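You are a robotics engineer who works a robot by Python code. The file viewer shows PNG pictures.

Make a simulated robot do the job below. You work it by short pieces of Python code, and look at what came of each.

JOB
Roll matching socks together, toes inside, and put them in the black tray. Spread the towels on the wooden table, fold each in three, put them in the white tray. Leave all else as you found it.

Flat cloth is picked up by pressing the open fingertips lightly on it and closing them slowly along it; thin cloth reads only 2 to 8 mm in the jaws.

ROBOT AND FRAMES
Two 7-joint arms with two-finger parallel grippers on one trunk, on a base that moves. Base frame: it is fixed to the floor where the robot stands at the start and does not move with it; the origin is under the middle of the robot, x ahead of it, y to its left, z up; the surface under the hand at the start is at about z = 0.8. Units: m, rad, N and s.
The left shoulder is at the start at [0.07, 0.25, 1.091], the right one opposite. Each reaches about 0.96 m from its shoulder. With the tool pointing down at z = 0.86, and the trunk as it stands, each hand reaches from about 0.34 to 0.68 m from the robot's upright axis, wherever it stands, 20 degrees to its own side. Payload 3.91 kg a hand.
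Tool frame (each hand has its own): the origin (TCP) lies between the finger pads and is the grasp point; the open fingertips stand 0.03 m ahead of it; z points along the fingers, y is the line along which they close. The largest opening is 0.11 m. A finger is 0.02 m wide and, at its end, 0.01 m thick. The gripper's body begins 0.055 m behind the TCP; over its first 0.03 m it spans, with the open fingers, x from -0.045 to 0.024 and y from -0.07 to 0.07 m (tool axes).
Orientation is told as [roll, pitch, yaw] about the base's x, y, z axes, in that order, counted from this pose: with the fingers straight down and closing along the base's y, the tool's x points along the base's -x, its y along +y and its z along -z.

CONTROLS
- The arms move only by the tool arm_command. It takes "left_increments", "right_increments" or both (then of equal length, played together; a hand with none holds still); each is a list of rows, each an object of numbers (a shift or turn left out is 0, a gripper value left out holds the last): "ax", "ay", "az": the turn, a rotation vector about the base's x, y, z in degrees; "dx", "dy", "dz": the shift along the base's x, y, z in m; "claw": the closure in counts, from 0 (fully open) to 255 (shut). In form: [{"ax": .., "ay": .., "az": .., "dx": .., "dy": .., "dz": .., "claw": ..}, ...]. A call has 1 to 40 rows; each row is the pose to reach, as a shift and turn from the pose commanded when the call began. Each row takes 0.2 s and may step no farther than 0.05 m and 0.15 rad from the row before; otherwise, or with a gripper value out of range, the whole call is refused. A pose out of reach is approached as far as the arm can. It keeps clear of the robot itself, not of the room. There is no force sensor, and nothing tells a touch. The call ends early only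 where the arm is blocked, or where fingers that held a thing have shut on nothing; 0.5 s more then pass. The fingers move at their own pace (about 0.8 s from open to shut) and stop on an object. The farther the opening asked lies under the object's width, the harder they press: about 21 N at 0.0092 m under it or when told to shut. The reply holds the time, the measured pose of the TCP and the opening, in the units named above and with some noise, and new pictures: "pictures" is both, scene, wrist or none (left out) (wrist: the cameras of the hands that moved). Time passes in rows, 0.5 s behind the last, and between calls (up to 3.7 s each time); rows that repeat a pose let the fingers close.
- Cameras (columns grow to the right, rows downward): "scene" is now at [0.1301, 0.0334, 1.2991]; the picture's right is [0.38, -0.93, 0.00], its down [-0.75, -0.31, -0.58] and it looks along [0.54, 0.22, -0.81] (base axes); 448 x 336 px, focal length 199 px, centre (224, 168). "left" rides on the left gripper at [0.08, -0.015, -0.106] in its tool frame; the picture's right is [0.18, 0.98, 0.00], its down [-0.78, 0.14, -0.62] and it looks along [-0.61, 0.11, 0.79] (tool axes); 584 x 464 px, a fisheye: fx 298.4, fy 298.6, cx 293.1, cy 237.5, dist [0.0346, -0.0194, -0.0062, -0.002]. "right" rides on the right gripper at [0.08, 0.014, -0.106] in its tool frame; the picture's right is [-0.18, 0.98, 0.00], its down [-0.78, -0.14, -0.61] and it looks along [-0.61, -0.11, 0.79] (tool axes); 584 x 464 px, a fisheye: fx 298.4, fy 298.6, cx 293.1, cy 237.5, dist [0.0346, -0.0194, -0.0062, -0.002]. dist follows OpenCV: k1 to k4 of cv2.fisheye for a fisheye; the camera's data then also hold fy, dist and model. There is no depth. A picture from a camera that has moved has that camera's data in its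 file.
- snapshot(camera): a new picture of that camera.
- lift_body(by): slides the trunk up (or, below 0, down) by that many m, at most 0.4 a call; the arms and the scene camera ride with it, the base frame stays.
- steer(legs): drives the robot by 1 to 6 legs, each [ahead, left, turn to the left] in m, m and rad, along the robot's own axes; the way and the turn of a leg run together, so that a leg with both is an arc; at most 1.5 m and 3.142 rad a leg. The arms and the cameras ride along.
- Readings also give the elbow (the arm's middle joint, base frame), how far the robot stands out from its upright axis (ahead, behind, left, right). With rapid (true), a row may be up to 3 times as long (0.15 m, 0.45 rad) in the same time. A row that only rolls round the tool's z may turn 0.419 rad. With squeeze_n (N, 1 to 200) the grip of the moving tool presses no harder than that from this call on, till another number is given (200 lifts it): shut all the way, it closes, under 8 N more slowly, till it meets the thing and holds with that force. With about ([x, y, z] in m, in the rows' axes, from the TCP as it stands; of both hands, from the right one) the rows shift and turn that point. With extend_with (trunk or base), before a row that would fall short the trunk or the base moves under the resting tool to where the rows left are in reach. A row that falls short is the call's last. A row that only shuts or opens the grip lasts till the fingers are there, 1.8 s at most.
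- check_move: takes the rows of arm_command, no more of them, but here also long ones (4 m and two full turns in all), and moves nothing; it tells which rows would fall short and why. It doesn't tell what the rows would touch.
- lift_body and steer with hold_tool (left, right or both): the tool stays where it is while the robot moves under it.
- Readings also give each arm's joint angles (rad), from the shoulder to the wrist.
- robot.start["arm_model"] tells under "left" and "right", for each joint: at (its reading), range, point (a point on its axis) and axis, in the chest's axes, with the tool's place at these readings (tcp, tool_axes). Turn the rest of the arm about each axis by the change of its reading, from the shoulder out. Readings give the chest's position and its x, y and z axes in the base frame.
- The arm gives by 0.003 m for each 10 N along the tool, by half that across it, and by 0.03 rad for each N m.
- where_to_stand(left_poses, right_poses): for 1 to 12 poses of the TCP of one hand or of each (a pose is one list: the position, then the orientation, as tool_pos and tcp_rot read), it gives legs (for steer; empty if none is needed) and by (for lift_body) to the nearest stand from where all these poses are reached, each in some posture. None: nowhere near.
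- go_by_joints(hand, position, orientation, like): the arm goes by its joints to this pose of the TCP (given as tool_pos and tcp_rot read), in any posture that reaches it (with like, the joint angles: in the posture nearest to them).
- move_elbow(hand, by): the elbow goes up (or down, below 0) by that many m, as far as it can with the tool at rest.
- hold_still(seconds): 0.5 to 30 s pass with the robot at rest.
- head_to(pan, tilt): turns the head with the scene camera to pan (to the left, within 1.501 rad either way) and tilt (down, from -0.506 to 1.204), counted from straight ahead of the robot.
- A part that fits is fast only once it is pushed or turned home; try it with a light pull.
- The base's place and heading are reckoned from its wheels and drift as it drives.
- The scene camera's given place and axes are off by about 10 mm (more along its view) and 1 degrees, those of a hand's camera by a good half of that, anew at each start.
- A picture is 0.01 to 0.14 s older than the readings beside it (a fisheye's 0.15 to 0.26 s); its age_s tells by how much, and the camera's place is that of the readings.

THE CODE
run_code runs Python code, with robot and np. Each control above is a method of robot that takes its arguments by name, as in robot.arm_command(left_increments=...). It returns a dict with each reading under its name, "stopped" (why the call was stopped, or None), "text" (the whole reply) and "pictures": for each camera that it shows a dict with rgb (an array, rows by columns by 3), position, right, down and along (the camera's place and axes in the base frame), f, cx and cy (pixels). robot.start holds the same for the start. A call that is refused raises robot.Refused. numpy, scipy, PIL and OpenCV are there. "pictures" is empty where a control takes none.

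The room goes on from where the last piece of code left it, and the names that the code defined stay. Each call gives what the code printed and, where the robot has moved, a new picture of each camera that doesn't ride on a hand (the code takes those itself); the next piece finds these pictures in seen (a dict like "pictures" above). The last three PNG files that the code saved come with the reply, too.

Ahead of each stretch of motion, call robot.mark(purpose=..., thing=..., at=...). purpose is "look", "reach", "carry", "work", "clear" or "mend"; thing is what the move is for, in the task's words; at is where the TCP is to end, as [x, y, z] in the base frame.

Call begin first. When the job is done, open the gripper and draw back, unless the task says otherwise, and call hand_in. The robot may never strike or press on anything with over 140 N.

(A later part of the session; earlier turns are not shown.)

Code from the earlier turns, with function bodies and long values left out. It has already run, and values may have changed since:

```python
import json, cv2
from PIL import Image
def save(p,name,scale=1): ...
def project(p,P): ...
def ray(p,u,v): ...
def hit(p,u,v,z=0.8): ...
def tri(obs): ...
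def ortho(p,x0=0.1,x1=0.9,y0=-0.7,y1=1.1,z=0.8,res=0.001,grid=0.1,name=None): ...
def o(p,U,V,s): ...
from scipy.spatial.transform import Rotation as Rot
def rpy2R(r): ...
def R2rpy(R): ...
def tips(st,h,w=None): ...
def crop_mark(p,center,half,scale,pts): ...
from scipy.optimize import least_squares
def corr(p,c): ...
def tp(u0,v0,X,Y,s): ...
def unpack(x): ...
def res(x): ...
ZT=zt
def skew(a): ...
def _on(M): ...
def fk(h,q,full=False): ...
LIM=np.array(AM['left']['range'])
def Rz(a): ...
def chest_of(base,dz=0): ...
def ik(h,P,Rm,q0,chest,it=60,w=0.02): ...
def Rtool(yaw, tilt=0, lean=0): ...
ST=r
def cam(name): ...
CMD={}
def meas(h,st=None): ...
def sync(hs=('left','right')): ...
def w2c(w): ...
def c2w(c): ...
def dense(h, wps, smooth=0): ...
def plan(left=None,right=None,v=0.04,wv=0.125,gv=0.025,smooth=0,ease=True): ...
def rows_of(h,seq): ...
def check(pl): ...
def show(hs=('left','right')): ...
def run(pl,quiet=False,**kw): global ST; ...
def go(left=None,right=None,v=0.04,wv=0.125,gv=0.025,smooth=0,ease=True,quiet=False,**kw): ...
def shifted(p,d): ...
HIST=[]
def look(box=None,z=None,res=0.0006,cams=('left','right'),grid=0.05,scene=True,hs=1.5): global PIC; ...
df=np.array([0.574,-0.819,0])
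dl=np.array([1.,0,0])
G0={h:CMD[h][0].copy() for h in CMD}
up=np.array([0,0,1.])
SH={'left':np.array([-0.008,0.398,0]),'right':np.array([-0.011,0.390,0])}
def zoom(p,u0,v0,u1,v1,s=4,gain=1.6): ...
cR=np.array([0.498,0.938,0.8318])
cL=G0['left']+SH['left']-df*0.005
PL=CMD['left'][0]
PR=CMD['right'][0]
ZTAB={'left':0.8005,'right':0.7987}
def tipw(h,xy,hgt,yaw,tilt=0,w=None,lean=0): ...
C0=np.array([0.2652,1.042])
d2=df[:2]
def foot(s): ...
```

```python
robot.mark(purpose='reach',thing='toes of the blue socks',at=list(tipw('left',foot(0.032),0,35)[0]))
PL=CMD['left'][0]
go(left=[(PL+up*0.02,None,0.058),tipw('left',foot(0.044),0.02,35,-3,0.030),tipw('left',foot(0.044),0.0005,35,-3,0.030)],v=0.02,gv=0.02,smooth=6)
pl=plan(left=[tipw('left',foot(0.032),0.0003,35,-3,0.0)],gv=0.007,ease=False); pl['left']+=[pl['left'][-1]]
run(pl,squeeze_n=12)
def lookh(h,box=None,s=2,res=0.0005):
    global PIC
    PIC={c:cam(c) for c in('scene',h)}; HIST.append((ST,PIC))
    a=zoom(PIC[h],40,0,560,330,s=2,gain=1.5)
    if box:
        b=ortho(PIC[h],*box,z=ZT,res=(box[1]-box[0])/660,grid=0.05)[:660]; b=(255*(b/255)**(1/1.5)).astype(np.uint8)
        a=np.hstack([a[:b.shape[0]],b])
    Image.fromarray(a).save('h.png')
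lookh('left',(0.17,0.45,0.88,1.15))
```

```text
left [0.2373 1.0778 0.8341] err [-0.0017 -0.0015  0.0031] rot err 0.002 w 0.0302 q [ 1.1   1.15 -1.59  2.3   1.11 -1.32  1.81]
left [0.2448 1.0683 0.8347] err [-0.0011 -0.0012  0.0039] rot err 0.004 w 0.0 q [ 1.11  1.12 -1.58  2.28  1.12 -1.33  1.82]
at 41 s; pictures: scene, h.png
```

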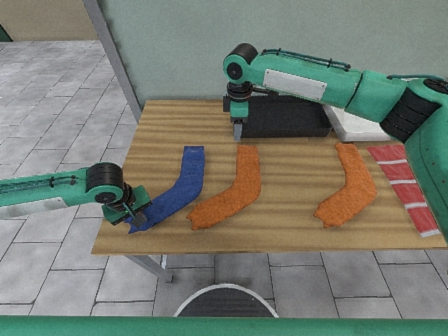

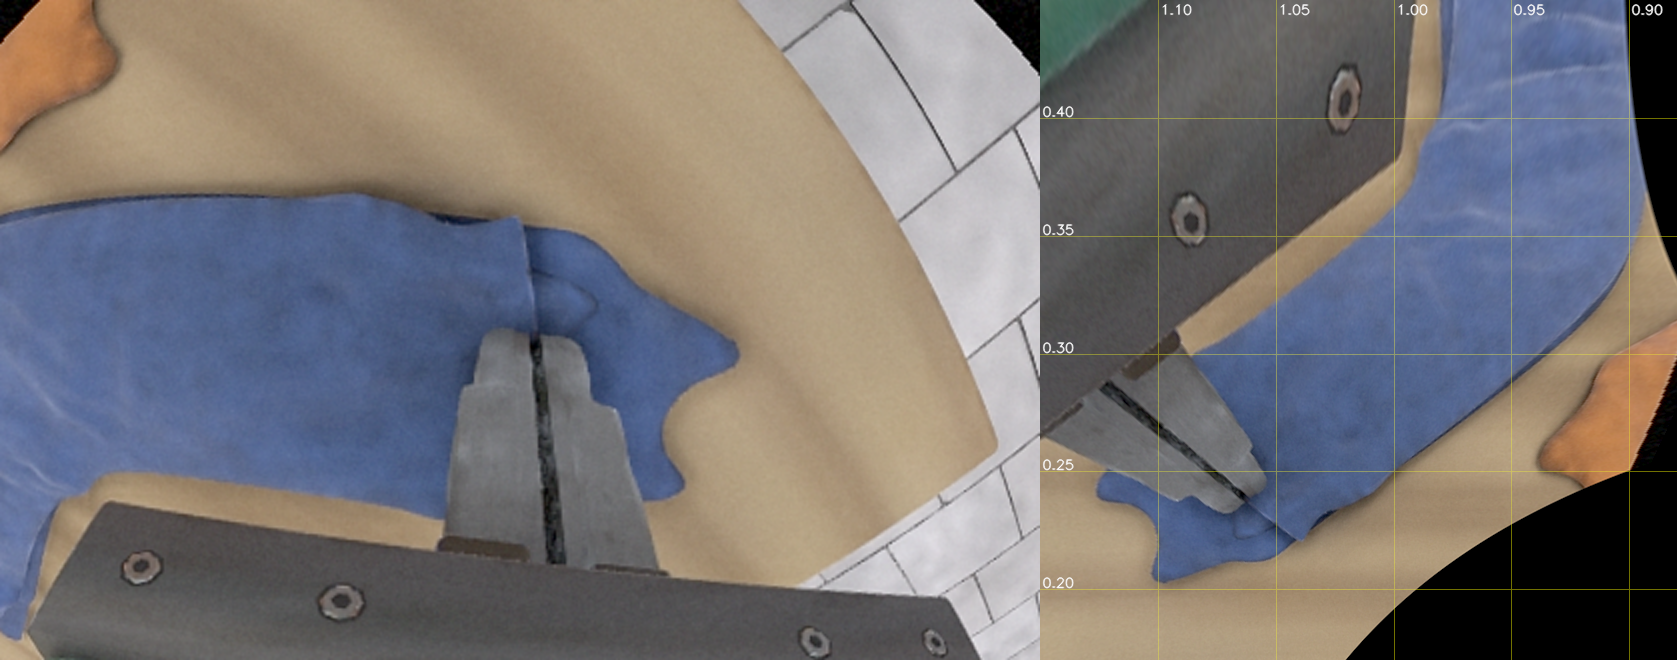

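```python
def chest_now(st=None):
    st=st or ST; return np.array(st['chest position']),_on(np.array(st['chest axes']).T)
def Rside(head,pitch,roll=0):
    # fingers point along heading (deg), pitch deg below level, camera on top; roll about the fingers
    return Rtool(head+180,0,-(90-pitch))@Rot.from_euler('z',roll,degrees=True).as_matrix()
def fkw(h,q):
    c=chest_now(); P,Rm,pts,axs=fk(h,q,True); return c[0]+c[1]@P,c[1]@Rm,c[0]+pts@c[1].T
ch=chest_now(); print(ch, fkw('left',ST['left_joint angles'])[0],meas('left')[0],fkw('right',ST['right_joint angles'])[0],meas('right')[0])
q0=np.array([1.3,0.9,-1.5,2.0,2.0,-0.5,2.6])
for P,hd,pt in[((0.30,1.0,1.0),-70,30),((0.33,0.88,0.93),-70,30),((0.33,0.88,0.93),-55,30),((0.38,0.85,0.93),-55,30),((0.38,0.85,0.93),-45,30),((0.40,0.80,0.95),-60,35)]:
    q,e,m=ik('left',P,Rside(hd,pt),q0,ch); print(P,hd,pt,q.round(2),round(e,4),round(m,2),'sum',round(q[4]+q[6],2),fkw('left',q)[2][3])
print()
# straight-wrist postures: choose heading, pitch and TCP, solve joints 1-4
def straight(h,P,hd,pt,q0,wP=1.0):
    a=Rside(hd,pt)[:,2]
    def f(x):
        p,Rm,_=fkw(h,np.r_[x,0,0,0]); return np.r_[(p-P)*wP,(Rm[:,2]-a)*1.0]
    s=least_squares(f,q0[:4],bounds=(LIM[:4,0]+0.05,LIM[:4,1]-0.05)); return s.x
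for P,hd,pt in[((0.36,0.85,1.22),-60,-12),((0.36,0.85,1.15),-60,5),((0.36,0.88,1.05),-60,22),((0.40,0.90,1.05),-55,22)]:
    x=straight('left',np.array(P),hd,pt,q0); p,Rm,pts=fkw('left',np.r_[x,0,0,0])
    upv=np.array([0,0,1.]); roll=np.arctan2(upv@Rm[:,1],upv@Rm[:,0])
    print(P,hd,pt,x.round(2),p,Rm[:,2],'elbow',pts[3],'camera up at sum',round(-roll,2))
for P,yaw,t in[((0.36,0.78,1.29),120,0),((0.36,0.78,1.29),120,-40),((0.36,0.78,1.29),110,-40),((0.50,0.88,1.10),110,-30)]:
    q,e,m=ik('right',P,Rtool(yaw,t),ST['right_joint angles'],ch); print(P,yaw,t,q.round(2),round(e,4),round(m,2),fkw('right',q)[2][3])
```

```text
(array([-0.147 ,  0.8066,  1.1898]), array([[ 1.    , -0.0038,  0.0034],
       [ 0.0038,  1.    ,  0.0007],
       [-0.0034, -0.0007,  1.    ]])) [0.242  1.0665 0.837 ] [0.2448 1.0683 0.8347] [0.4795 0.7753 0.975 ] [0.4827 0.7768 0.9728]
(0.3, 1.0, 1.0) -70 30 [ 1.28  1.35 -1.56  2.3   1.9  -0.43  2.48] 0.0 0.22 sum 4.39 [0.0184 1.4413 1.1607]
(0.33, 0.88, 0.93) -70 30 [ 0.43  0.74 -0.71  2.18  1.19 -0.88  2.82] 0.0 0.19 sum 4.0 [0.0571 1.3169 0.9215]
(0.33, 0.88, 0.93) -55 30 [ 0.04  0.03 -0.15  2.28  0.71 -1.45  2.59] 0.0 0.24 sum 3.3 [-0.0479  1.0644  0.7916]
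(0.38, 0.85, 0.93) -55 30 [ 0.15 -0.02 -0.19  2.13  0.66 -1.42  2.58] 0.0 0.38 sum 3.24 [-0.0019  1.042   0.7983]
(0.38, 0.85, 0.93) -45 30 [ 0.08 -0.17 -0.17  2.18  0.43 -1.41  2.6 ] 0.0 0.23 sum 3.03 [-0.0298  0.9853  0.7995]
(0.4, 0.8, 0.95) -60 35 [ 0.31 -0.07 -0.3   2.03  0.61 -1.53  2.65] 0.0 0.34 sum 3.26 [0.0568 1.0235 0.816 ]

(0.36, 0.85, 1.22) -60 -12 [ 1.05  1.   -1.04  2.18] [0.3963 0.9086 1.2011] [ 0.4586 -0.8625  0.2142] elbow [0.1218 1.383  1.0847] camera up at sum -1.75
(0.36, 0.85, 1.15) -60 5 [ 1.63  1.09 -1.71  2.18] [0.3988 0.9164 1.152 ] [ 0.4654 -0.8809 -0.0863] elbow [0.1205 1.4002 1.2008] camera up at sum -1.59
(0.36, 0.88, 1.05) -60 22 [ 1.99  0.99 -2.24  2.16] [0.395  0.9333 1.0635] [ 0.4355 -0.8182 -0.3753] elbow [0.1334 1.3821 1.2733] camera up at sum -1.55
(0.4, 0.9, 1.05) -55 22 [ 1.98  0.98 -2.24  2.07] [0.4366 0.954  1.0639] [ 0.503  -0.7779 -0.3765] elbow [0.1379 1.3791 1.2737] camera up at sum -1.52
(0.36, 0.78, 1.29) 120 0 [ 2.2   0.35 -1.64  1.57  2.17 -1.72 -0.84] 0.0 0.29 [0.231  0.4389 1.4145]
(0.36, 0.78, 1.29) 120 -40 [ 2.01  0.56 -1.35  2.01  1.52 -1.42 -0.55] 0.0 0.5 [0.2353 0.3606 1.3432]
(0.36, 0.78, 1.29) 110 -40 [ 2.09  0.52 -1.43  2.01  1.5  -1.47 -0.36] 0.0 0.5 [0.2292 0.374  1.3696]
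(0.5, 0.88, 1.1) 110 -30 [ 1.7   0.21 -1.54  1.56  1.25 -1.35 -0.53] 0.0 0.61 [0.3124 0.491  1.2412]
at 41 s; pictures: none, as the robot has not moved
```

```python
PL=CMD['left'][0]
pl=plan(left=[(PL+up*0.04,None,0.03),((0.27,1.09,0.95),Rtool(75,0,-30),0.06),((0.30,1.07,1.01),Rside(-66,32),0.08)],
        right=[((0.505,0.86,0.94),None,0.06),((0.521,0.925,0.895),None,0.056),((0.524,0.938,0.875),Rtool(90,3),0.056)],smooth=10)
print(len(pl['left']),check(pl))
robot.mark(purpose='reach',thing='cuffs of the blue socks',at=[0.524,0.938,0.875])
if 'every row' in check(pl):
    run(pl); look((0.15,0.62,0.80,1.16),res=0.0007,scene=False)
```

```text
17 every row is in reach
left [0.2986 1.0697 1.0117] err [-0.0014 -0.0003  0.0017] rot err 0.004 w 0.0781 q [ 1.06  1.52 -1.29  2.28  2.07 -0.53  2.33]
right [0.5227 0.9375 0.8757] err [-0.0013 -0.0005  0.0007] rot err 0.003 w 0.0573 q [ 1.37 -0.17 -1.56  0.78  1.44 -1.49 -0.61]
at 45 s; pictures: scene, h.png, top.png
```

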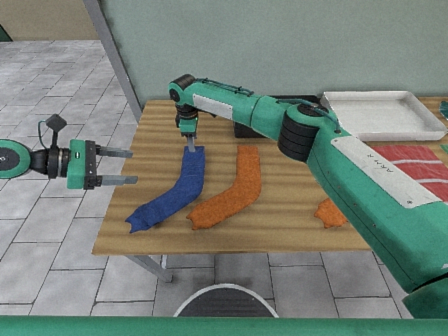

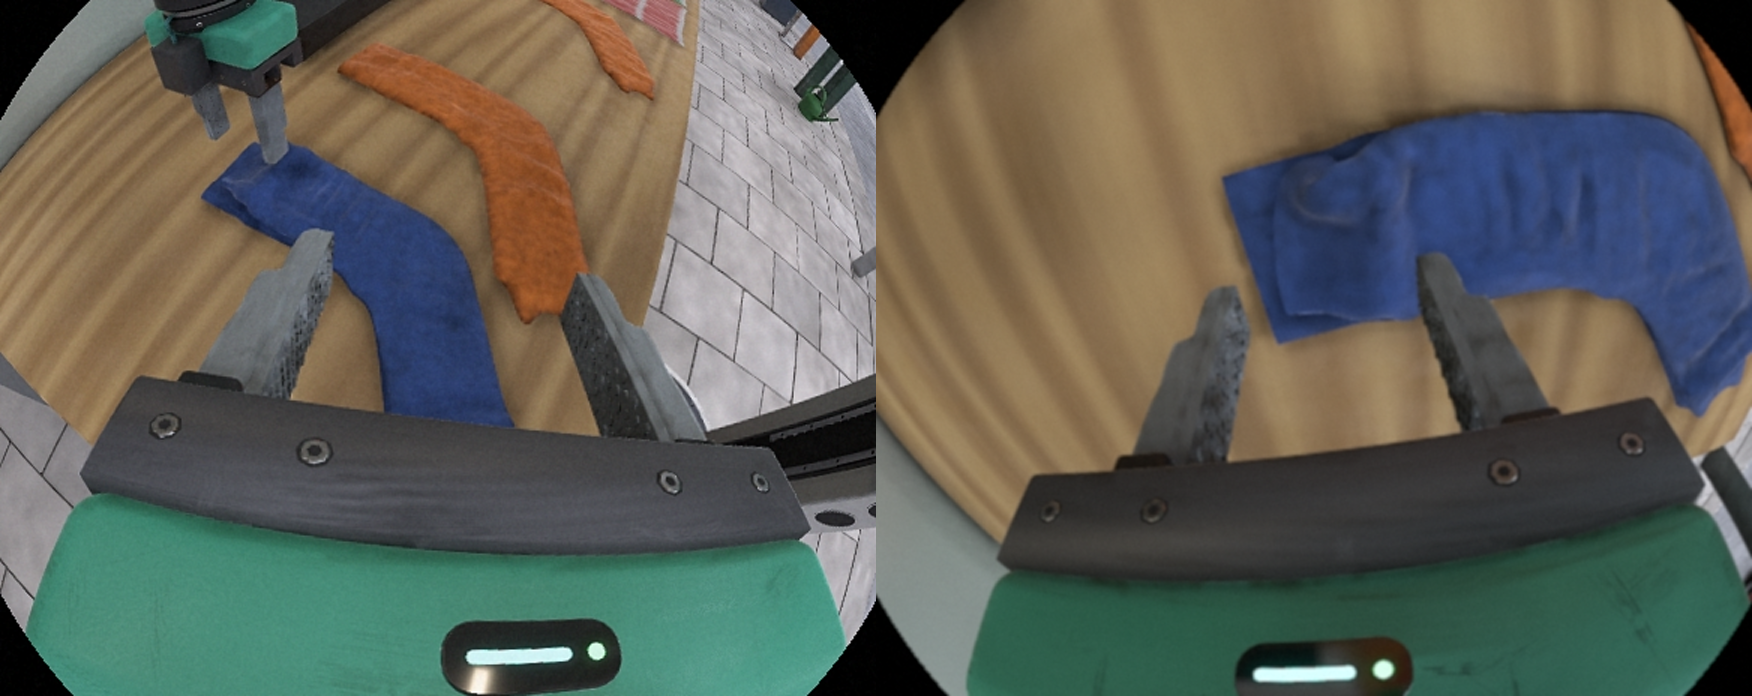

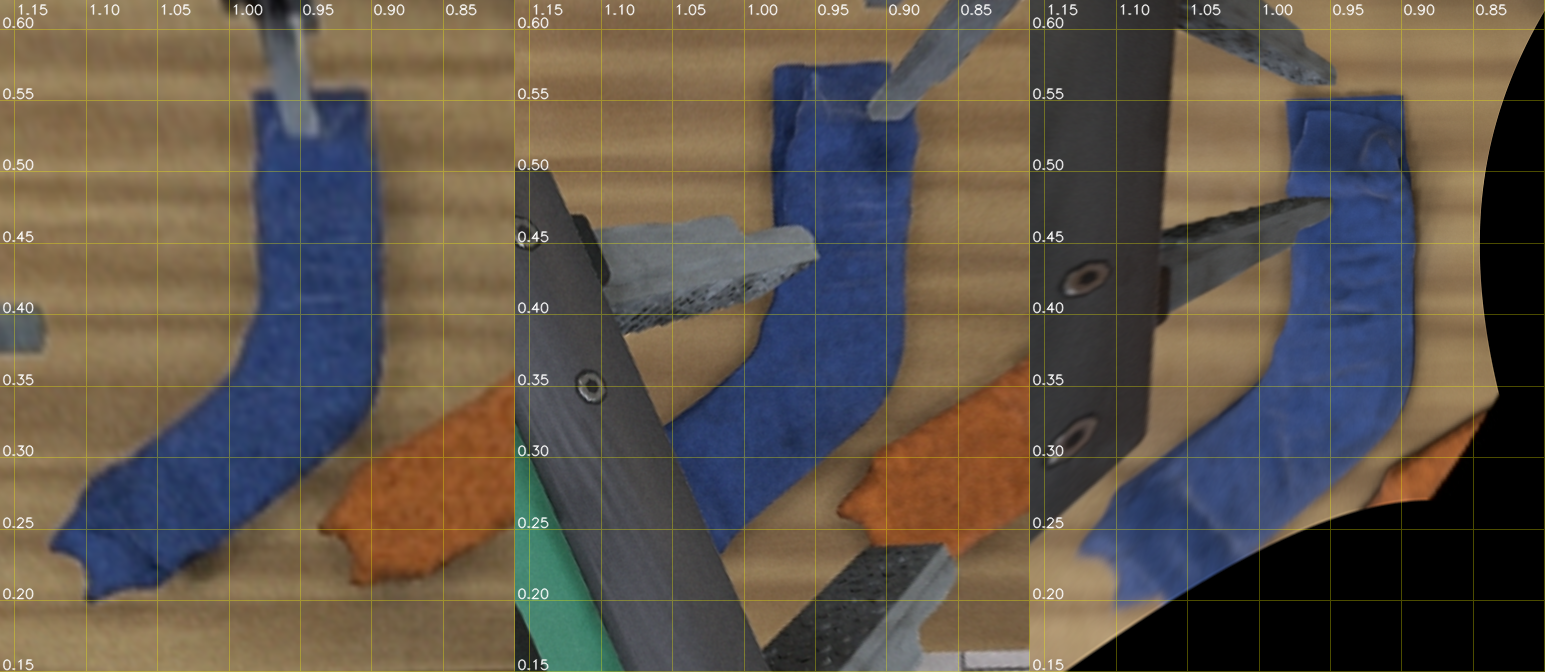

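```python
robot.mark(purpose='reach',thing='cuffs of the blue socks',at=[0.497,0.937,0.831])
go(right=[tipw('right',(0.5185,0.938),0.0012,90,3,0.054)],v=0.02)
pl=plan(right=[tipw('right',(0.497,0.938),0.0008,90,7,0.0)],gv=0.008,ease=False); pl['right']+=[pl['right'][-1]]
run(pl,squeeze_n=14)
lookh('right',(0.35,0.60,0.82,1.05))
```

```text
right [0.5194 0.9374 0.8328] err [-0.0007 -0.0006  0.0029] rot err 0.004 w 0.0544 q [ 1.31 -0.19 -1.57  0.73  1.4  -1.44 -0.64]
right [0.4995 0.9376 0.8324] err [-0.0012 -0.0004  0.0031] rot err 0.003 w 0.0069 q [ 1.31 -0.17 -1.59  0.77  1.46 -1.47 -0.61]
at 48 s; pictures: scene, h.png
```

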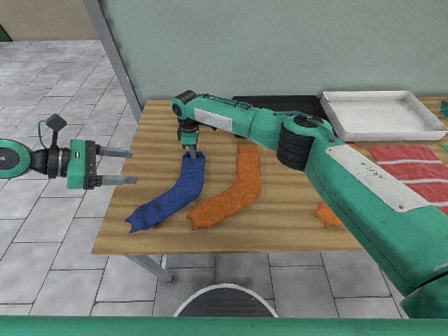

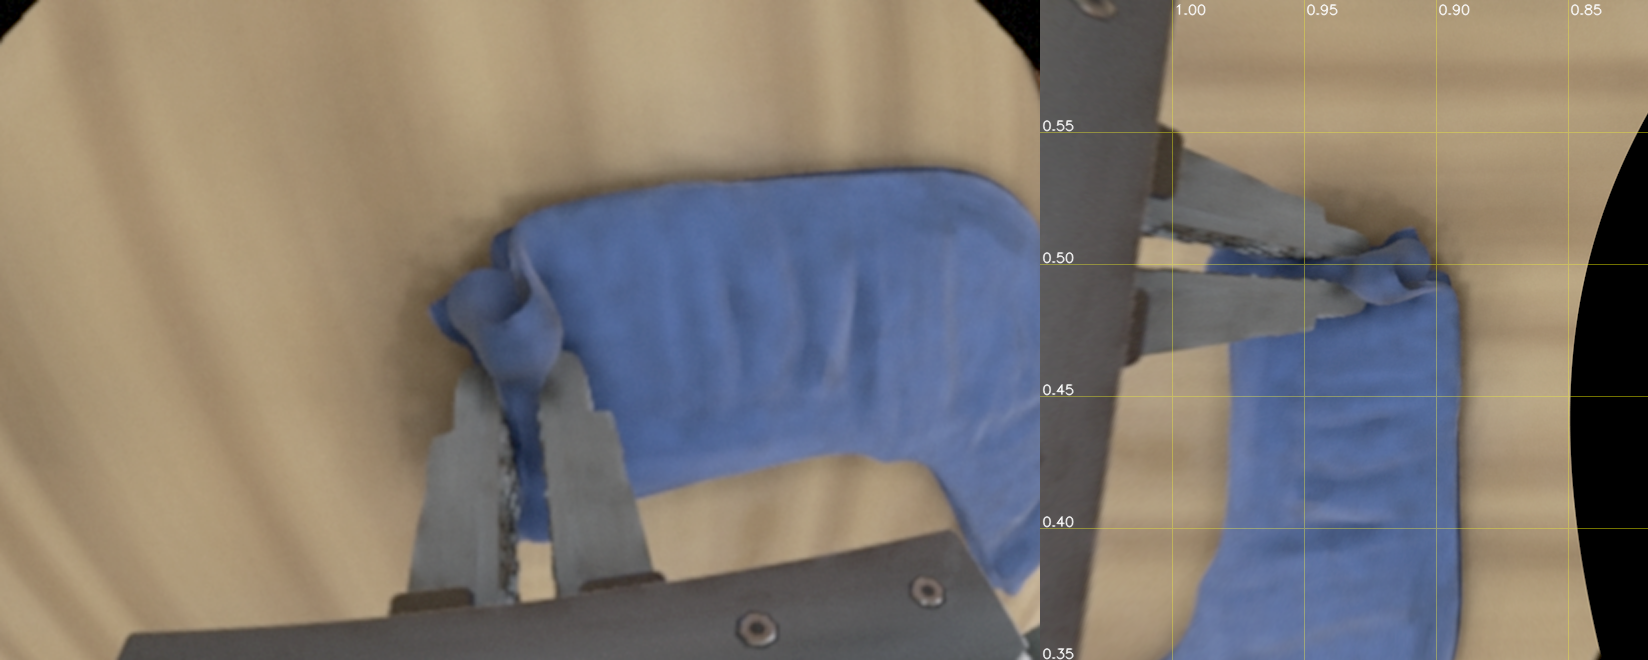

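```python
robot.mark(purpose='carry',thing='blue socks',at=[0.39,0.875,1.31])
pl=plan(right=[((0.47,0.93,0.93),Rtool(92,0),None),((0.41,0.91,1.08),Rtool(102,-12),None),((0.39,0.875,1.31),Rtool(114,-30),None)],v=0.035,smooth=15)
c=check(pl); print(c)
if 'every row' in c:
    run(pl); look(None)
```

```text
every row is in reach
right [0.3894 0.8743 1.3107] err [-0.0006 -0.0007  0.0007] rot err 0.003 w 0.0069 q [ 1.94  0.22 -1.23  1.66  1.51 -1.69 -0.52]
at 53 s; pictures: scene, s.png, h.png
```

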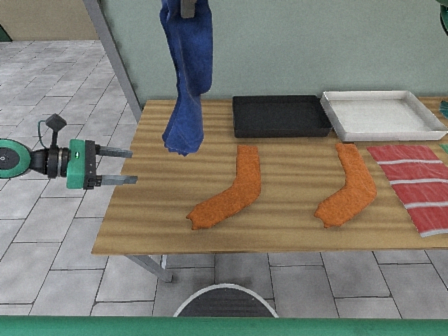

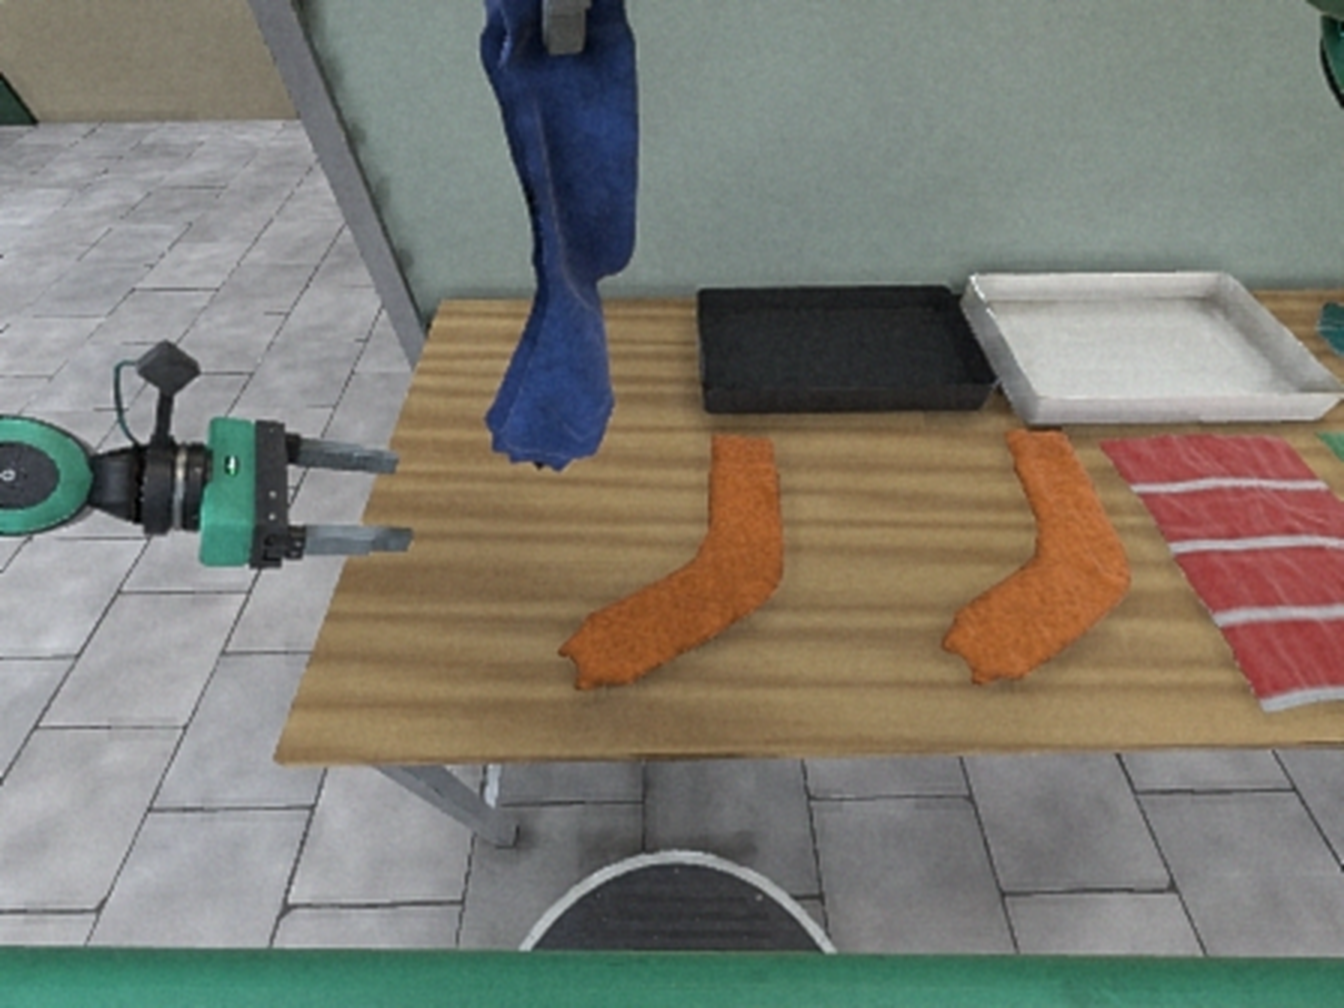

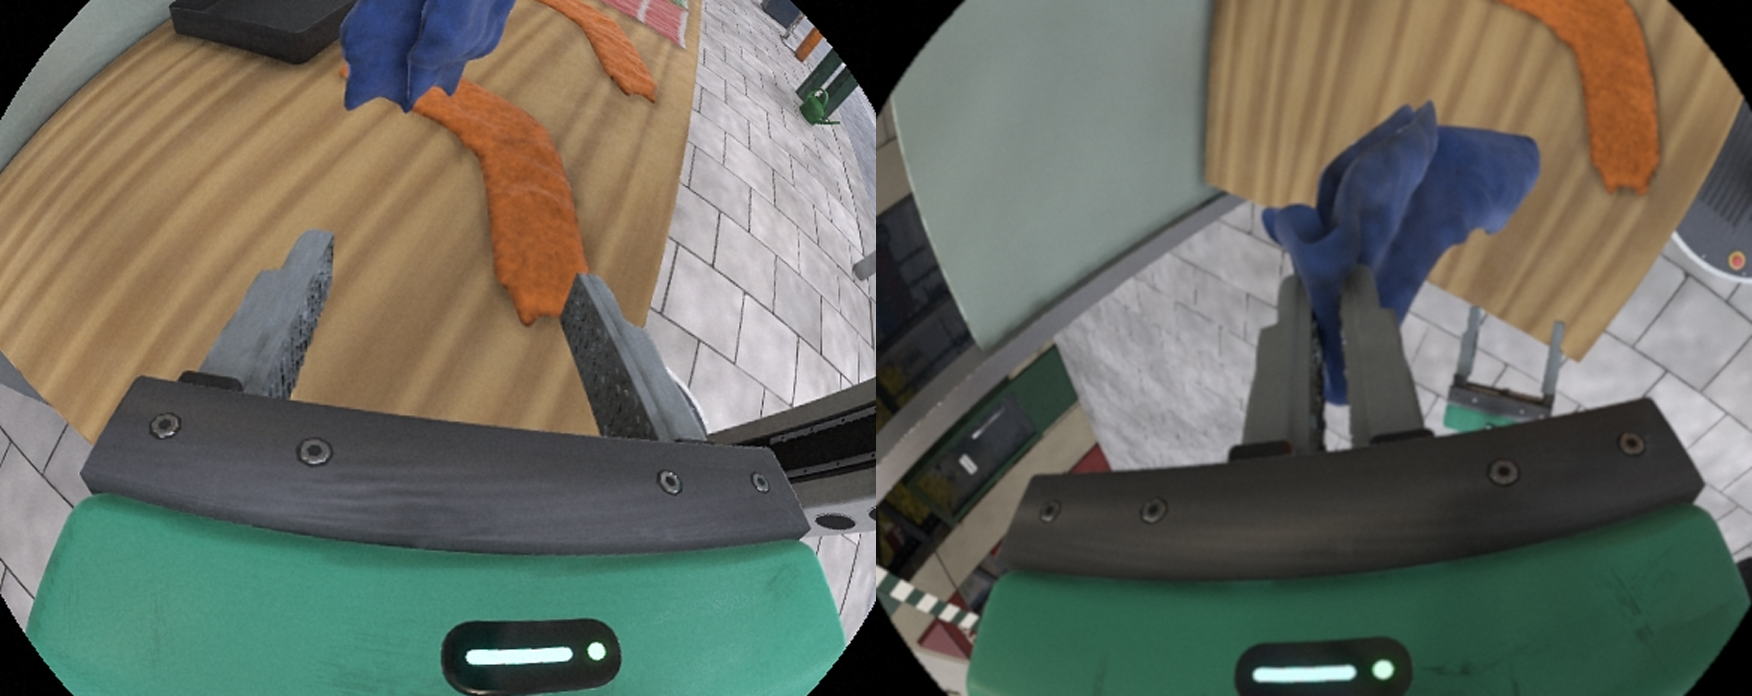

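```python
def zoomg(p,u0,v0,u1,v1,s=4,gain=1.6,step=10):
    a=zoom(p,u0,v0,u1,v1,s,gain).copy()
    for u in range((u0//step+1)*step,u1,step):
        x=int((u-u0+0.5)*s); cv2.line(a,(x,0),(x,6),(255,255,0),1); cv2.putText(a,str(u),(x-12,18),0,0.38,(255,255,0),1,cv2.LINE_AA)
    for v in range((v0//step+1)*step,v1,step):
        y=int((v-v0+0.5)*s); cv2.line(a,(0,y),(6,y),(255,255,0),1); cv2.putText(a,str(v),(8,y+4),0,0.38,(255,255,0),1,cv2.LINE_AA)
    for u in range((u0//step+1)*step,u1,step):
        for v in range((v0//step+1)*step,v1,step):
            cv2.circle(a,(int((u-u0+0.5)*s),int((v-v0+0.5)*s)),1,(255,255,0),-1)
    return a
def hcat(ims):
    H=max(i.shape[0] for i in ims); return np.hstack([np.pad(i,((0,H-i.shape[0]),(0,4),(0,0))) for i in ims])
def avg(c,n=4):
    ps=[cam(c) for _ in range(n)]; p=dict(ps[-1]); p['rgb']=np.mean([q['rgb'] for q in ps],0).astype(np.uint8); return p
PIC={c:avg(c) for c in('scene','left','right')}
Image.fromarray(hcat([zoomg(PIC['scene'],150,80,220,170,8,2.0),zoomg(PIC['left'],215,0,355,100,5,2.0),zoomg(PIC['right'],340,60,460,200,4,2.0)])).save('z.png')
```

```text
at 54 s; pictures: z.png
```

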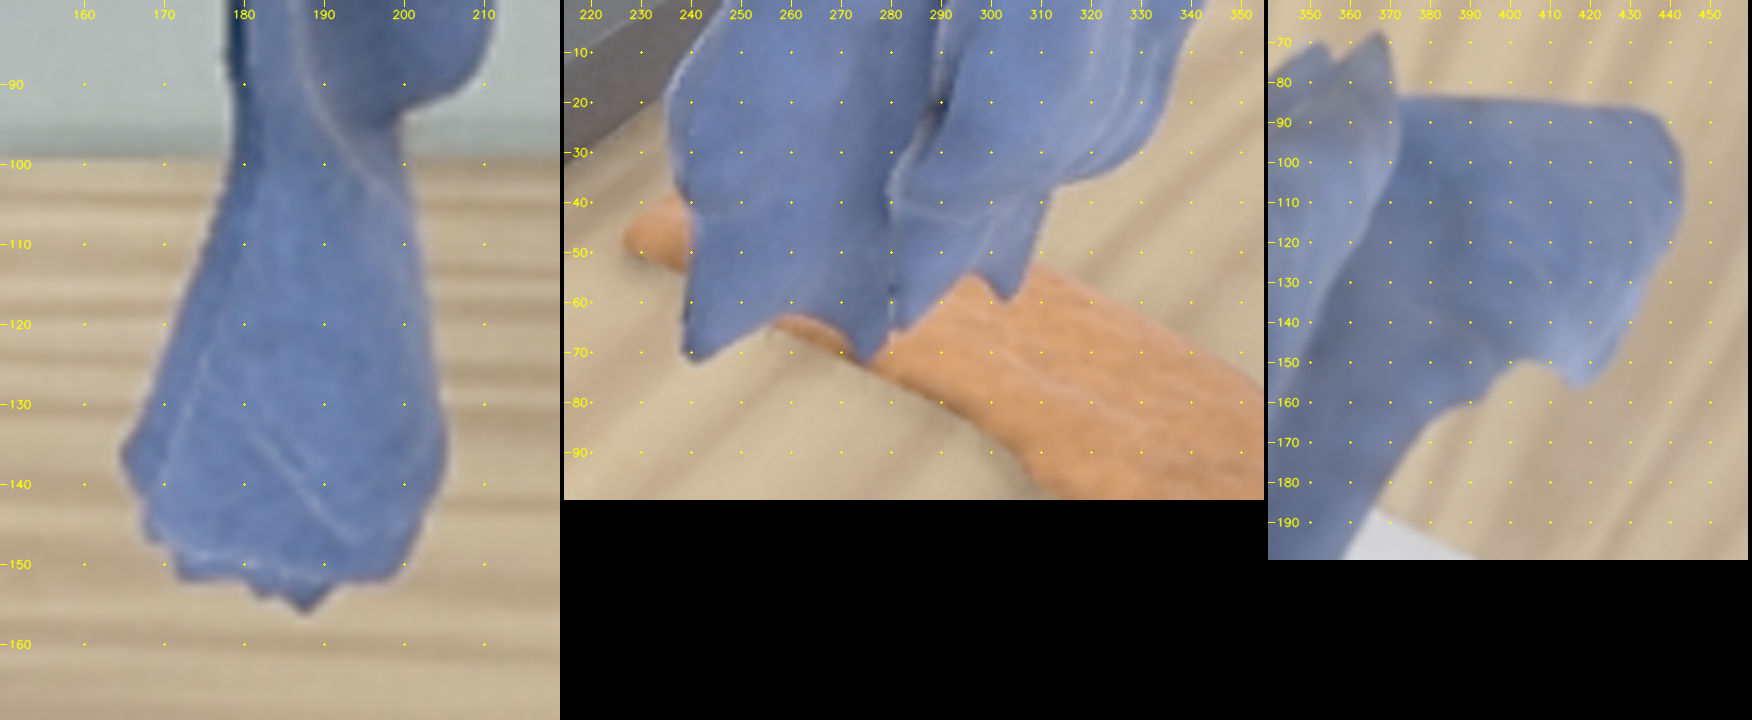

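```python
Lp=[(240,71),(275,72),(282,66),(303,60),(235,22),(330,31),(280,38)]; Sp=[(172,152),(182,154),(188,155.5),(199,151),(165,136),(205,135),(169,147)]
for a in Lp:
    out=[]
    for b in Sp:
        X,e=tri([(PIC['left'],*a),(PIC['scene'],*b)])
        if e[0]<0.006: out.append((b,X.round(3),round(e[0],4),project(PIC['right'],X).round(0)))
    print(a); [print('    ',x) for x in out]
```

```text
(240, 71)
     ((199, 151), array([0.442, 0.901, 0.903]), 0.0031, array([391.,  75.]))
     ((169, 147), array([0.391, 0.975, 0.975]), 0.0031, array([394., 141.]))
(275, 72)
     ((172, 152), array([0.37 , 0.962, 0.977]), 0.0024, array([410., 141.]))
     ((182, 154), array([0.381, 0.939, 0.956]), 0.0026, array([412., 120.]))
     ((188, 155.5), array([0.388, 0.925, 0.942]), 0.0032, array([413., 108.]))
     ((169, 147), array([0.371, 0.97 , 0.988]), 0.0036, array([406., 148.]))
(282, 66)
     ((172, 152), array([0.366, 0.96 , 0.982]), 0.0031, array([413., 143.]))
     ((182, 154), array([0.376, 0.937, 0.963]), 0.0034, array([415., 122.]))
     ((188, 155.5), array([0.383, 0.923, 0.95 ]), 0.004, array([416., 109.]))
     ((199, 151), array([0.402, 0.895, 0.934]), 0.0057, array([412.,  86.]))
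     ((169, 147), array([0.367, 0.967, 0.993]), 0.0029, array([409., 149.]))
(303, 60)
     ((172, 152), array([0.354, 0.956, 0.993]), 0.0014, array([420., 147.]))
     ((182, 154), array([0.362, 0.934, 0.976]), 0.0015, array([423., 127.]))
     ((188, 155.5), array([0.368, 0.919, 0.964]), 0.0019, array([425., 115.]))
     ((169, 147), array([0.355, 0.964, 1.003]), 0.0043, array([416., 154.]))
(235, 22)
     ((165, 136), array([0.394, 0.978, 1.017]), 0.0038, array([385., 153.]))
     ((205, 135), array([0.466, 0.879, 0.949]), 0.0012, array([373.,  60.]))
(330, 31)
     ((199, 151), array([0.364, 0.886, 0.984]), 0.0007, array([435.,  99.]))
     ((169, 147), array([0.342, 0.956, 1.024]), 0.0004, array([425., 160.]))
(280, 38)
     ((169, 147), array([0.367, 0.964, 1.005]), 0.0058, array([408., 151.]))
at 54 s; pictures: none, as the robot has not moved
```

```python
Rt=Rside(-80,28); ax_=Rt[:,2]; Tc=np.array([0.377,0.934,0.992])
pl=plan(left=[(Tc-ax_*0.10,Rt,0.085),(Tc-ax_*0.055,Rt,0.085)],v=0.03,smooth=15)
c=check(pl); print(c)
print(ik('left',Tc,Rt,ST['left_joint angles'],chest_now(),w=0.003))
robot.mark(purpose='reach',thing='toes of the blue socks',at=list(Tc))
if 'every row' in c:
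    run(pl); PIC={c:avg(c,2) for c in('scene','left','right')}
    Image.fromarray(hcat([zoomg(PIC['scene'],100,70,230,200,5,2.0),zoomg(PIC['left'],160,20,440,280,3,2.0,20),zoomg(PIC['right'],340,60,500,260,3,2.0,20)])).save('z.png')
```

```text
every row is in reach
(array([ 1.083 ,  1.0267, -1.2764,  2.0155,  1.9858, -0.6412,  2.3343]), np.float64(1.7610175226391148e-16), np.float64(0.4977808445832599))
left [0.3672 0.9807 1.0191] err [-0.0014 -0.0011  0.0013] rot err 0.003 w 0.0851 q [ 1.18  1.16 -1.33  2.06  2.16 -0.67  2.22]
at 55 s; pictures: scene, z.png
```

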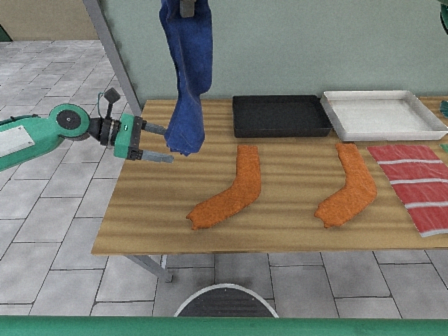

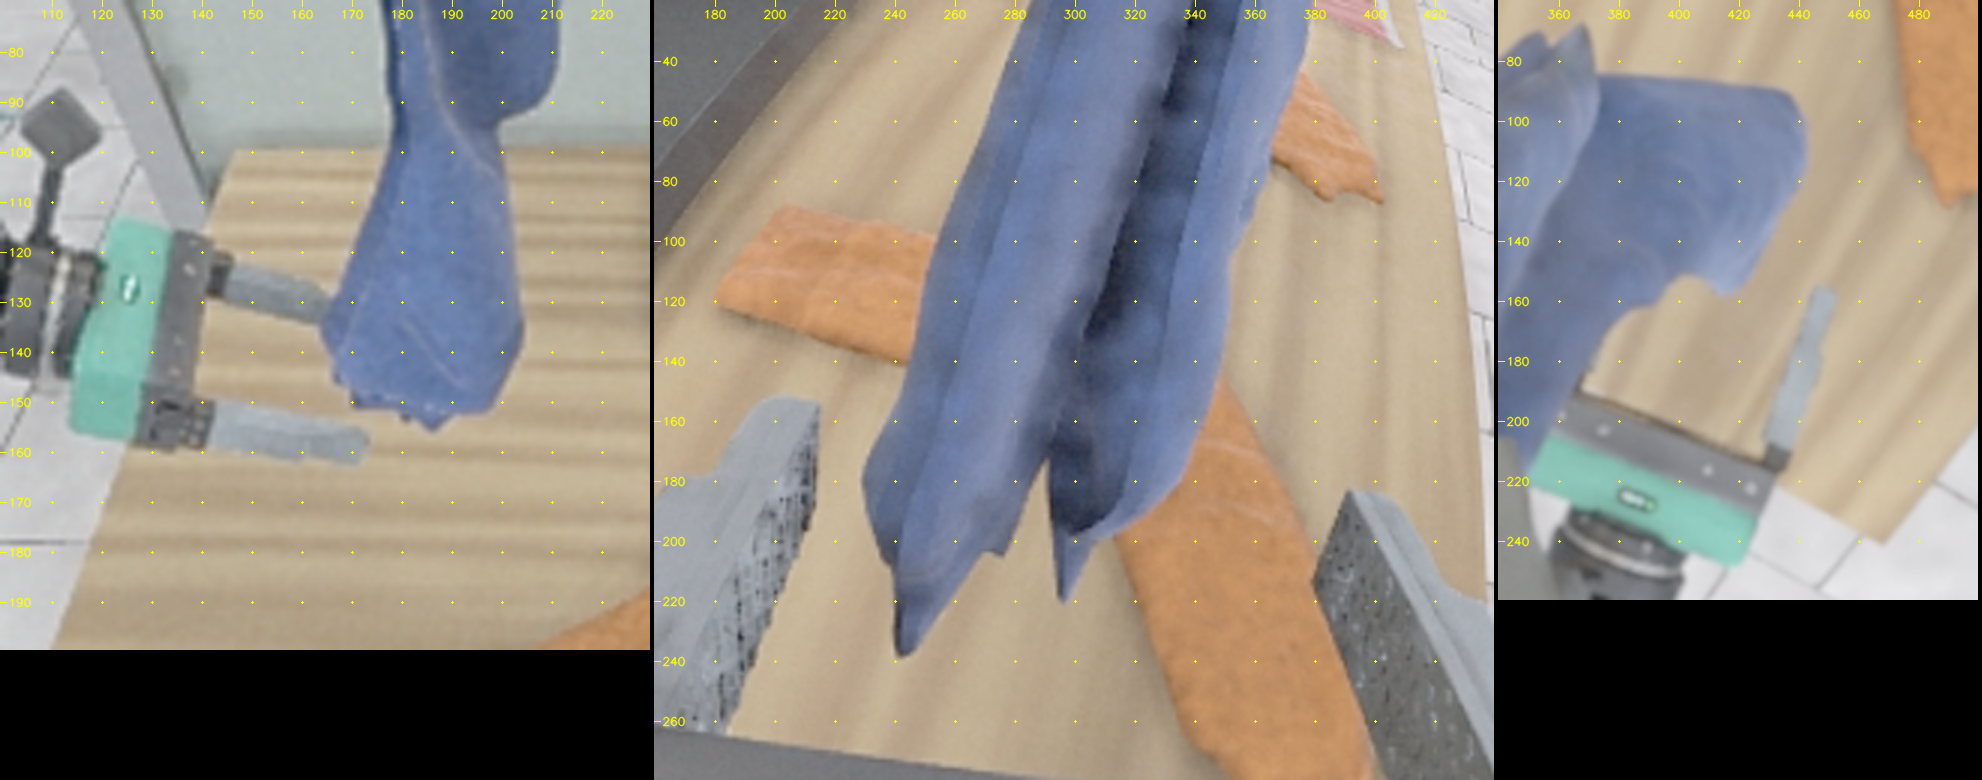

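```python
Lo=HIST[-1][1]['left']; Ln=PIC['left']
Rm=Rt
for a,b in[((240,71),(243,238)),((275,72),(275,204)),((282,66),(296,220)),((303,60),(312,197)),((235,22),(229,180)),((280,38),(292,182))]:
    X,e=tri([(Lo,*a),(Ln,*b)]); print(X,np.round(e,4),'in tool at target',Rm.T@(X-Tc),project(PIC['scene'],X).round(0))
```

```text
[0.3918 0.9799 0.981 ] [0.0013 0.0013] in tool at target [-0.0297 -0.0226 -0.0325] [167. 144.]
[0.3829 0.9421 0.9592] [0.0011 0.0011] in tool at target [-0.0322 -0.0072  0.0092] [181. 152.]
[0.3679 0.9633 0.986 ] [0.0013 0.0013] in tool at target [-0.0196  0.0038 -0.0241] [171. 149.]
[0.3619 0.943  0.9821] [0.0021 0.0021] in tool at target [-0.0141  0.0133 -0.0055] [178. 152.]
[0.4033 0.9691 1.0132] [0.0003 0.0003] in tool at target [ 0.0046 -0.032  -0.0365] [169. 133.]
[0.3765 0.9528 1.0018] [0. 0.] in tool at target [-0.0001 -0.0028 -0.021 ] [174. 143.]
at 55 s; pictures: none, as the robot has not moved
```

```python
Tg=Tc+Rt@np.array([0.006,-0.005,-0.016])
robot.mark(purpose='reach',thing='toes of the blue socks',at=list(Tg))
pl=plan(left=[(Tg,Rt,0.07),(Tg,Rt,0.0)],v=0.025,gv=0.018,ease=False); pl['left']+=[pl['left'][-1]]
run(pl,squeeze_n=12)
def look3(sb=(100,40,260,200),gain=1.8):
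    global PIC
    PIC={c:avg(c,2) for c in('scene','left','right')}; HIST.append((ST,PIC))
    Image.fromarray(hcat([zoomg(PIC['scene'],*sb,4,gain,20),zoom(PIC['left'],130,0,460,320,2,gain),zoom(PIC['right'],170,0,500,320,2,gain)])).save('z.png')
look3()
```

```text
left [0.3787 0.9452 1.0056] err [-0.0013 -0.0008  0.0008] rot err 0.003 w 0.0044 q [ 1.19  1.07 -1.36  2.03  2.07 -0.62  2.3 ]
at 64 s; pictures: scene, z.png
```

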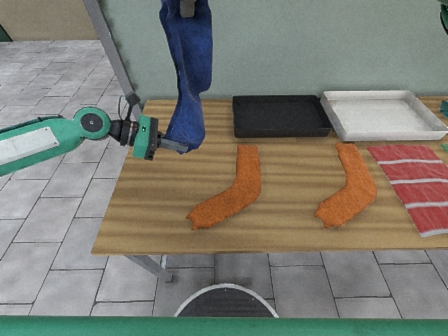

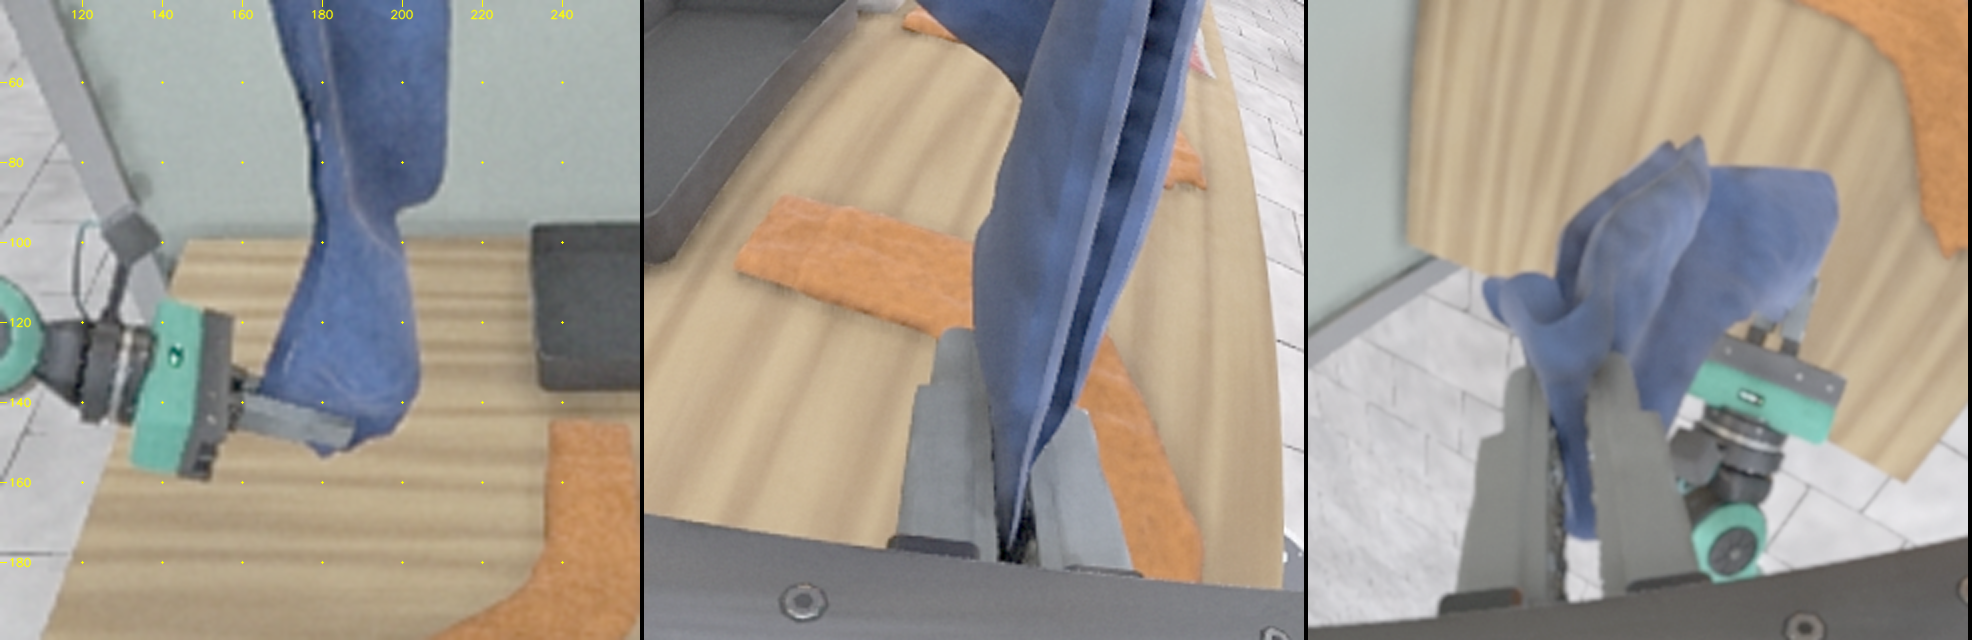

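```python
def sstep(u): u=np.clip(u,0,1); return u*u*(3-2*u)
def tipof(h): P,Rm=CMD[h]; return P+0.03*Rm[:,2]
def dfree(phi,d0):
    if phi<90: return d0-0.0295*(phi/90)**1.5*0.9
    if phi<360: return d0+0.003-0.118*phi/360
    return d0+0.003-0.118-0.146*(phi-360)/360
def wind_path(P1,head1,pitch0,pitch1,roll1,alpha1,yawR0,tiltR0,tiltR1,head0,N=38,a1=0.005,slack=0.004,zc=0.005):
    P0,Rm0=CMD['left']; rel=Rm0.T@(tipof('right')-(P0+zc*Rm0[:,2]))
    a0=rel[2]; d0=np.hypot(rel[0],rel[1]); al0=np.degrees(np.arctan2(-rel[1],rel[0])); print('start: d',d0,'a',a0,'alpha',al0)
    L=[];Rr=[]; wts=np.ones(N); wts[0]=wts[-1]=0.5; us=np.cumsum(wts)/wts.sum()
    for u in us:
        hd=head0+(head1-head0)*u; pt=pitch0+(pitch1-pitch0)*sstep(u/0.7); roll=roll1*u
        P=P0+(np.array(P1)-P0)*sstep(u); B=Rside(hd,pt); al=al0+(alpha1-al0)*sstep((u-0.1)/0.9)
        phi=roll+al; a=a0+(a1-a0)*sstep(u/0.45)
        d=dfree(phi,d0+0.006*sstep(u/0.45))-slack*sstep(u/0.3)
        c,s=np.cos(np.radians(al)),np.sin(np.radians(al))
        dirv=B@np.array([c,-s,0]); nrm=B@np.array([s,c,0])
        tip=P+B[:,2]*(zc+a)+dirv*d+nrm*0.016*sstep(phi/120)
        R2=Rtool(yawR0+(head1+180-yawR0)*sstep(u/0.6),tiltR0+(tiltR1-tiltR0)*sstep((u-0.3)/0.7))
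        L.append((P,Rside(hd,pt,roll),0.0)); Rr.append((tip-0.03*R2[:,2],R2,0.0))
    print('end: d',d,'phi',phi,'right tip',tip)
    return {'left':L,'right':Rr}
def steps(pl):
    for h,s in pl.items():
        s=[CMD[h]]+list(s); print(h,'max step',max(np.linalg.norm(b[0]-a[0]) for a,b in zip(s,s[1:])).round(3),round(max(Rot.from_matrix(b[1]@a[1].T).magnitude() for a,b in zip(s,s[1:])),3))
def rows_of(h,seq):
    P0,Rm0=CMD[h]; rows=[]
    for p,Rm,w in seq:
        rv=np.degrees(Rot.from_matrix(Rm@Rm0.T).as_rotvec()); d=p-P0
        rows.append(dict(dx=float(d[0]),dy=float(d[1]),dz=float(d[2]),ax=float(rv[0]),ay=float(rv[1]),az=float(rv[2]),claw=int(round(w2c(w)))))
    return rows
def follow(h,seq,w=0.003):
    q=np.array(ST[h+'_joint angles']); out=[]
    for P,Rm,_ in seq:
        q,e,m=ik(h,P,Rm,q,chest_now(),it=14,w=w); out.append(np.r_[q,e])
    return np.array(out)
pl=wind_path((0.36,0.76,1.13),-78,28,8,270,90,114,-30,-10,-80)
steps(pl); print(check(pl)); print(follow('left',pl['left'])[::4].round(2)); print(follow('right',pl['right'])[::6].round(2)); print(np.array([x[0] for x in pl['right']])[::4])
```

```text
start: d 0.278735128785372 a -0.07600311971651355 alpha 2.4904199342003603
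end: d 0.165735128785372 phi 360.0 right tip [0.5246 0.7826 1.1445]
left max step 0.009 0.129
right max step 0.011 0.02
left hand would fall short: row 26, 27, 28, 29, 30, 31, 32, 33, 34, 35, 36, 37, 38 (row 26: the arm would meet the robot's body; short by 0.003 m and 2.635 rad; another posture of the arm reaches the last pose; with extend_with the robot looks for a place from which the rows are in reach)
[[ 1.17  1.06 -1.35  2.01  2.07 -0.64  2.22  0.  ]
 [ 1.1   1.04 -1.26  2.02  2.04 -0.64  1.75  0.  ]
 [ 1.02  1.01 -1.16  2.04  2.   -0.63  1.27  0.  ]
 [ 0.95  0.95 -1.07  2.06  1.95 -0.6   0.82  0.  ]
 [ 0.9   0.87 -1.    2.07  1.87 -0.57  0.39  0.  ]
 [ 0.88  0.79 -0.96  2.09  1.76 -0.55 -0.01  0.  ]
 [ 0.9   0.72 -0.95  2.1   1.63 -0.53 -0.39  0.  ]
 [ 0.95  0.66 -0.98  2.1   1.51 -0.53 -0.75  0.  ]
 [ 1.01  0.63 -1.02  2.1   1.43 -0.52 -1.15  0.  ]
 [ 1.07  0.63 -1.08  2.1   1.39 -0.49 -1.6   0.  ]]
[[ 1.94  0.21 -1.24  1.64  1.51 -1.68 -0.53  0.  ]
 [ 1.96  0.26 -1.28  1.69  1.52 -1.67 -0.48  0.  ]
 [ 1.95  0.3  -1.33  1.63  1.5  -1.64 -0.51  0.  ]
 [ 1.93  0.24 -1.4   1.42  1.51 -1.62 -0.6   0.  ]
 [ 1.88  0.21 -1.45  1.28  1.55 -1.62 -0.7   0.  ]
 [ 1.83  0.24 -1.48  1.27  1.6  -1.64 -0.74  0.  ]
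 [ 1.82  0.28 -1.5   1.32  1.64 -1.65 -0.72  0.  ]]
[[0.3899 0.875  1.3096]
 [0.3868 0.8652 1.3043]
 [0.4001 0.8472 1.2979]
 [0.4329 0.8308 1.2927]
 [0.4755 0.8261 1.2834]
 [0.5101 0.8262 1.2623]
 [0.5309 0.8164 1.232 ]
 [0.5361 0.8013 1.2025]
 [0.5303 0.7885 1.1821]
 [0.5207 0.7818 1.1741]]
at 64 s; pictures: scene
```

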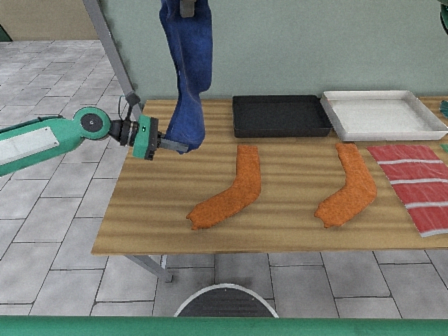

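```python
def rows_of(h,seq):
    P0,Rm0=CMD[h]; rows=[]; prev=np.zeros(3)
    for p,Rm,w in seq:
        rv=np.degrees(Rot.from_matrix(Rm@Rm0.T).as_rotvec()); d=p-P0; a=np.linalg.norm(rv)
        if a>1e-6:
            rv=min([rv*(1+k*360/a) for k in(-2,-1,0,1)],key=lambda x:np.linalg.norm(x-prev))
        prev=rv
        rows.append(dict(dx=float(d[0]),dy=float(d[1]),dz=float(d[2]),ax=float(rv[0]),ay=float(rv[1]),az=float(rv[2]),claw=int(round(w2c(w)))))
    return rows
print(check(pl))
```

```text
every row is in reach
at 64 s; pictures: scene
```

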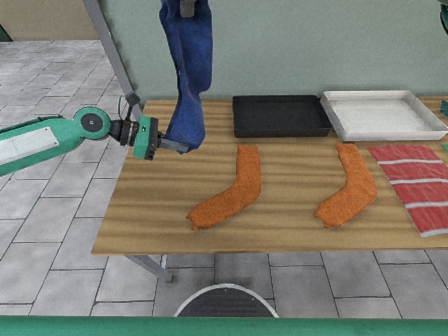

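```python
robot.mark(purpose='work',thing='blue socks',at=list(pl['left'][-1][0]))
WP=pl
run({h:s[:20] for h,s in WP.items()})
look3((120,0,330,160))
```

```text
left [0.3674 0.8446 1.074 ] err [-0.0018 -0.0009  0.0015] rot err 0.005 w 0.0044 q [ 0.92  0.83 -1.    2.1   1.78 -0.52  0.11]
right [0.5014 0.8263 1.2695] err [-0.0012 -0.0008  0.0007] rot err 0.005 w 0.0069 q [ 1.87  0.23 -1.32  1.41  1.45 -1.68 -0.62]
at 68 s; pictures: scene
```

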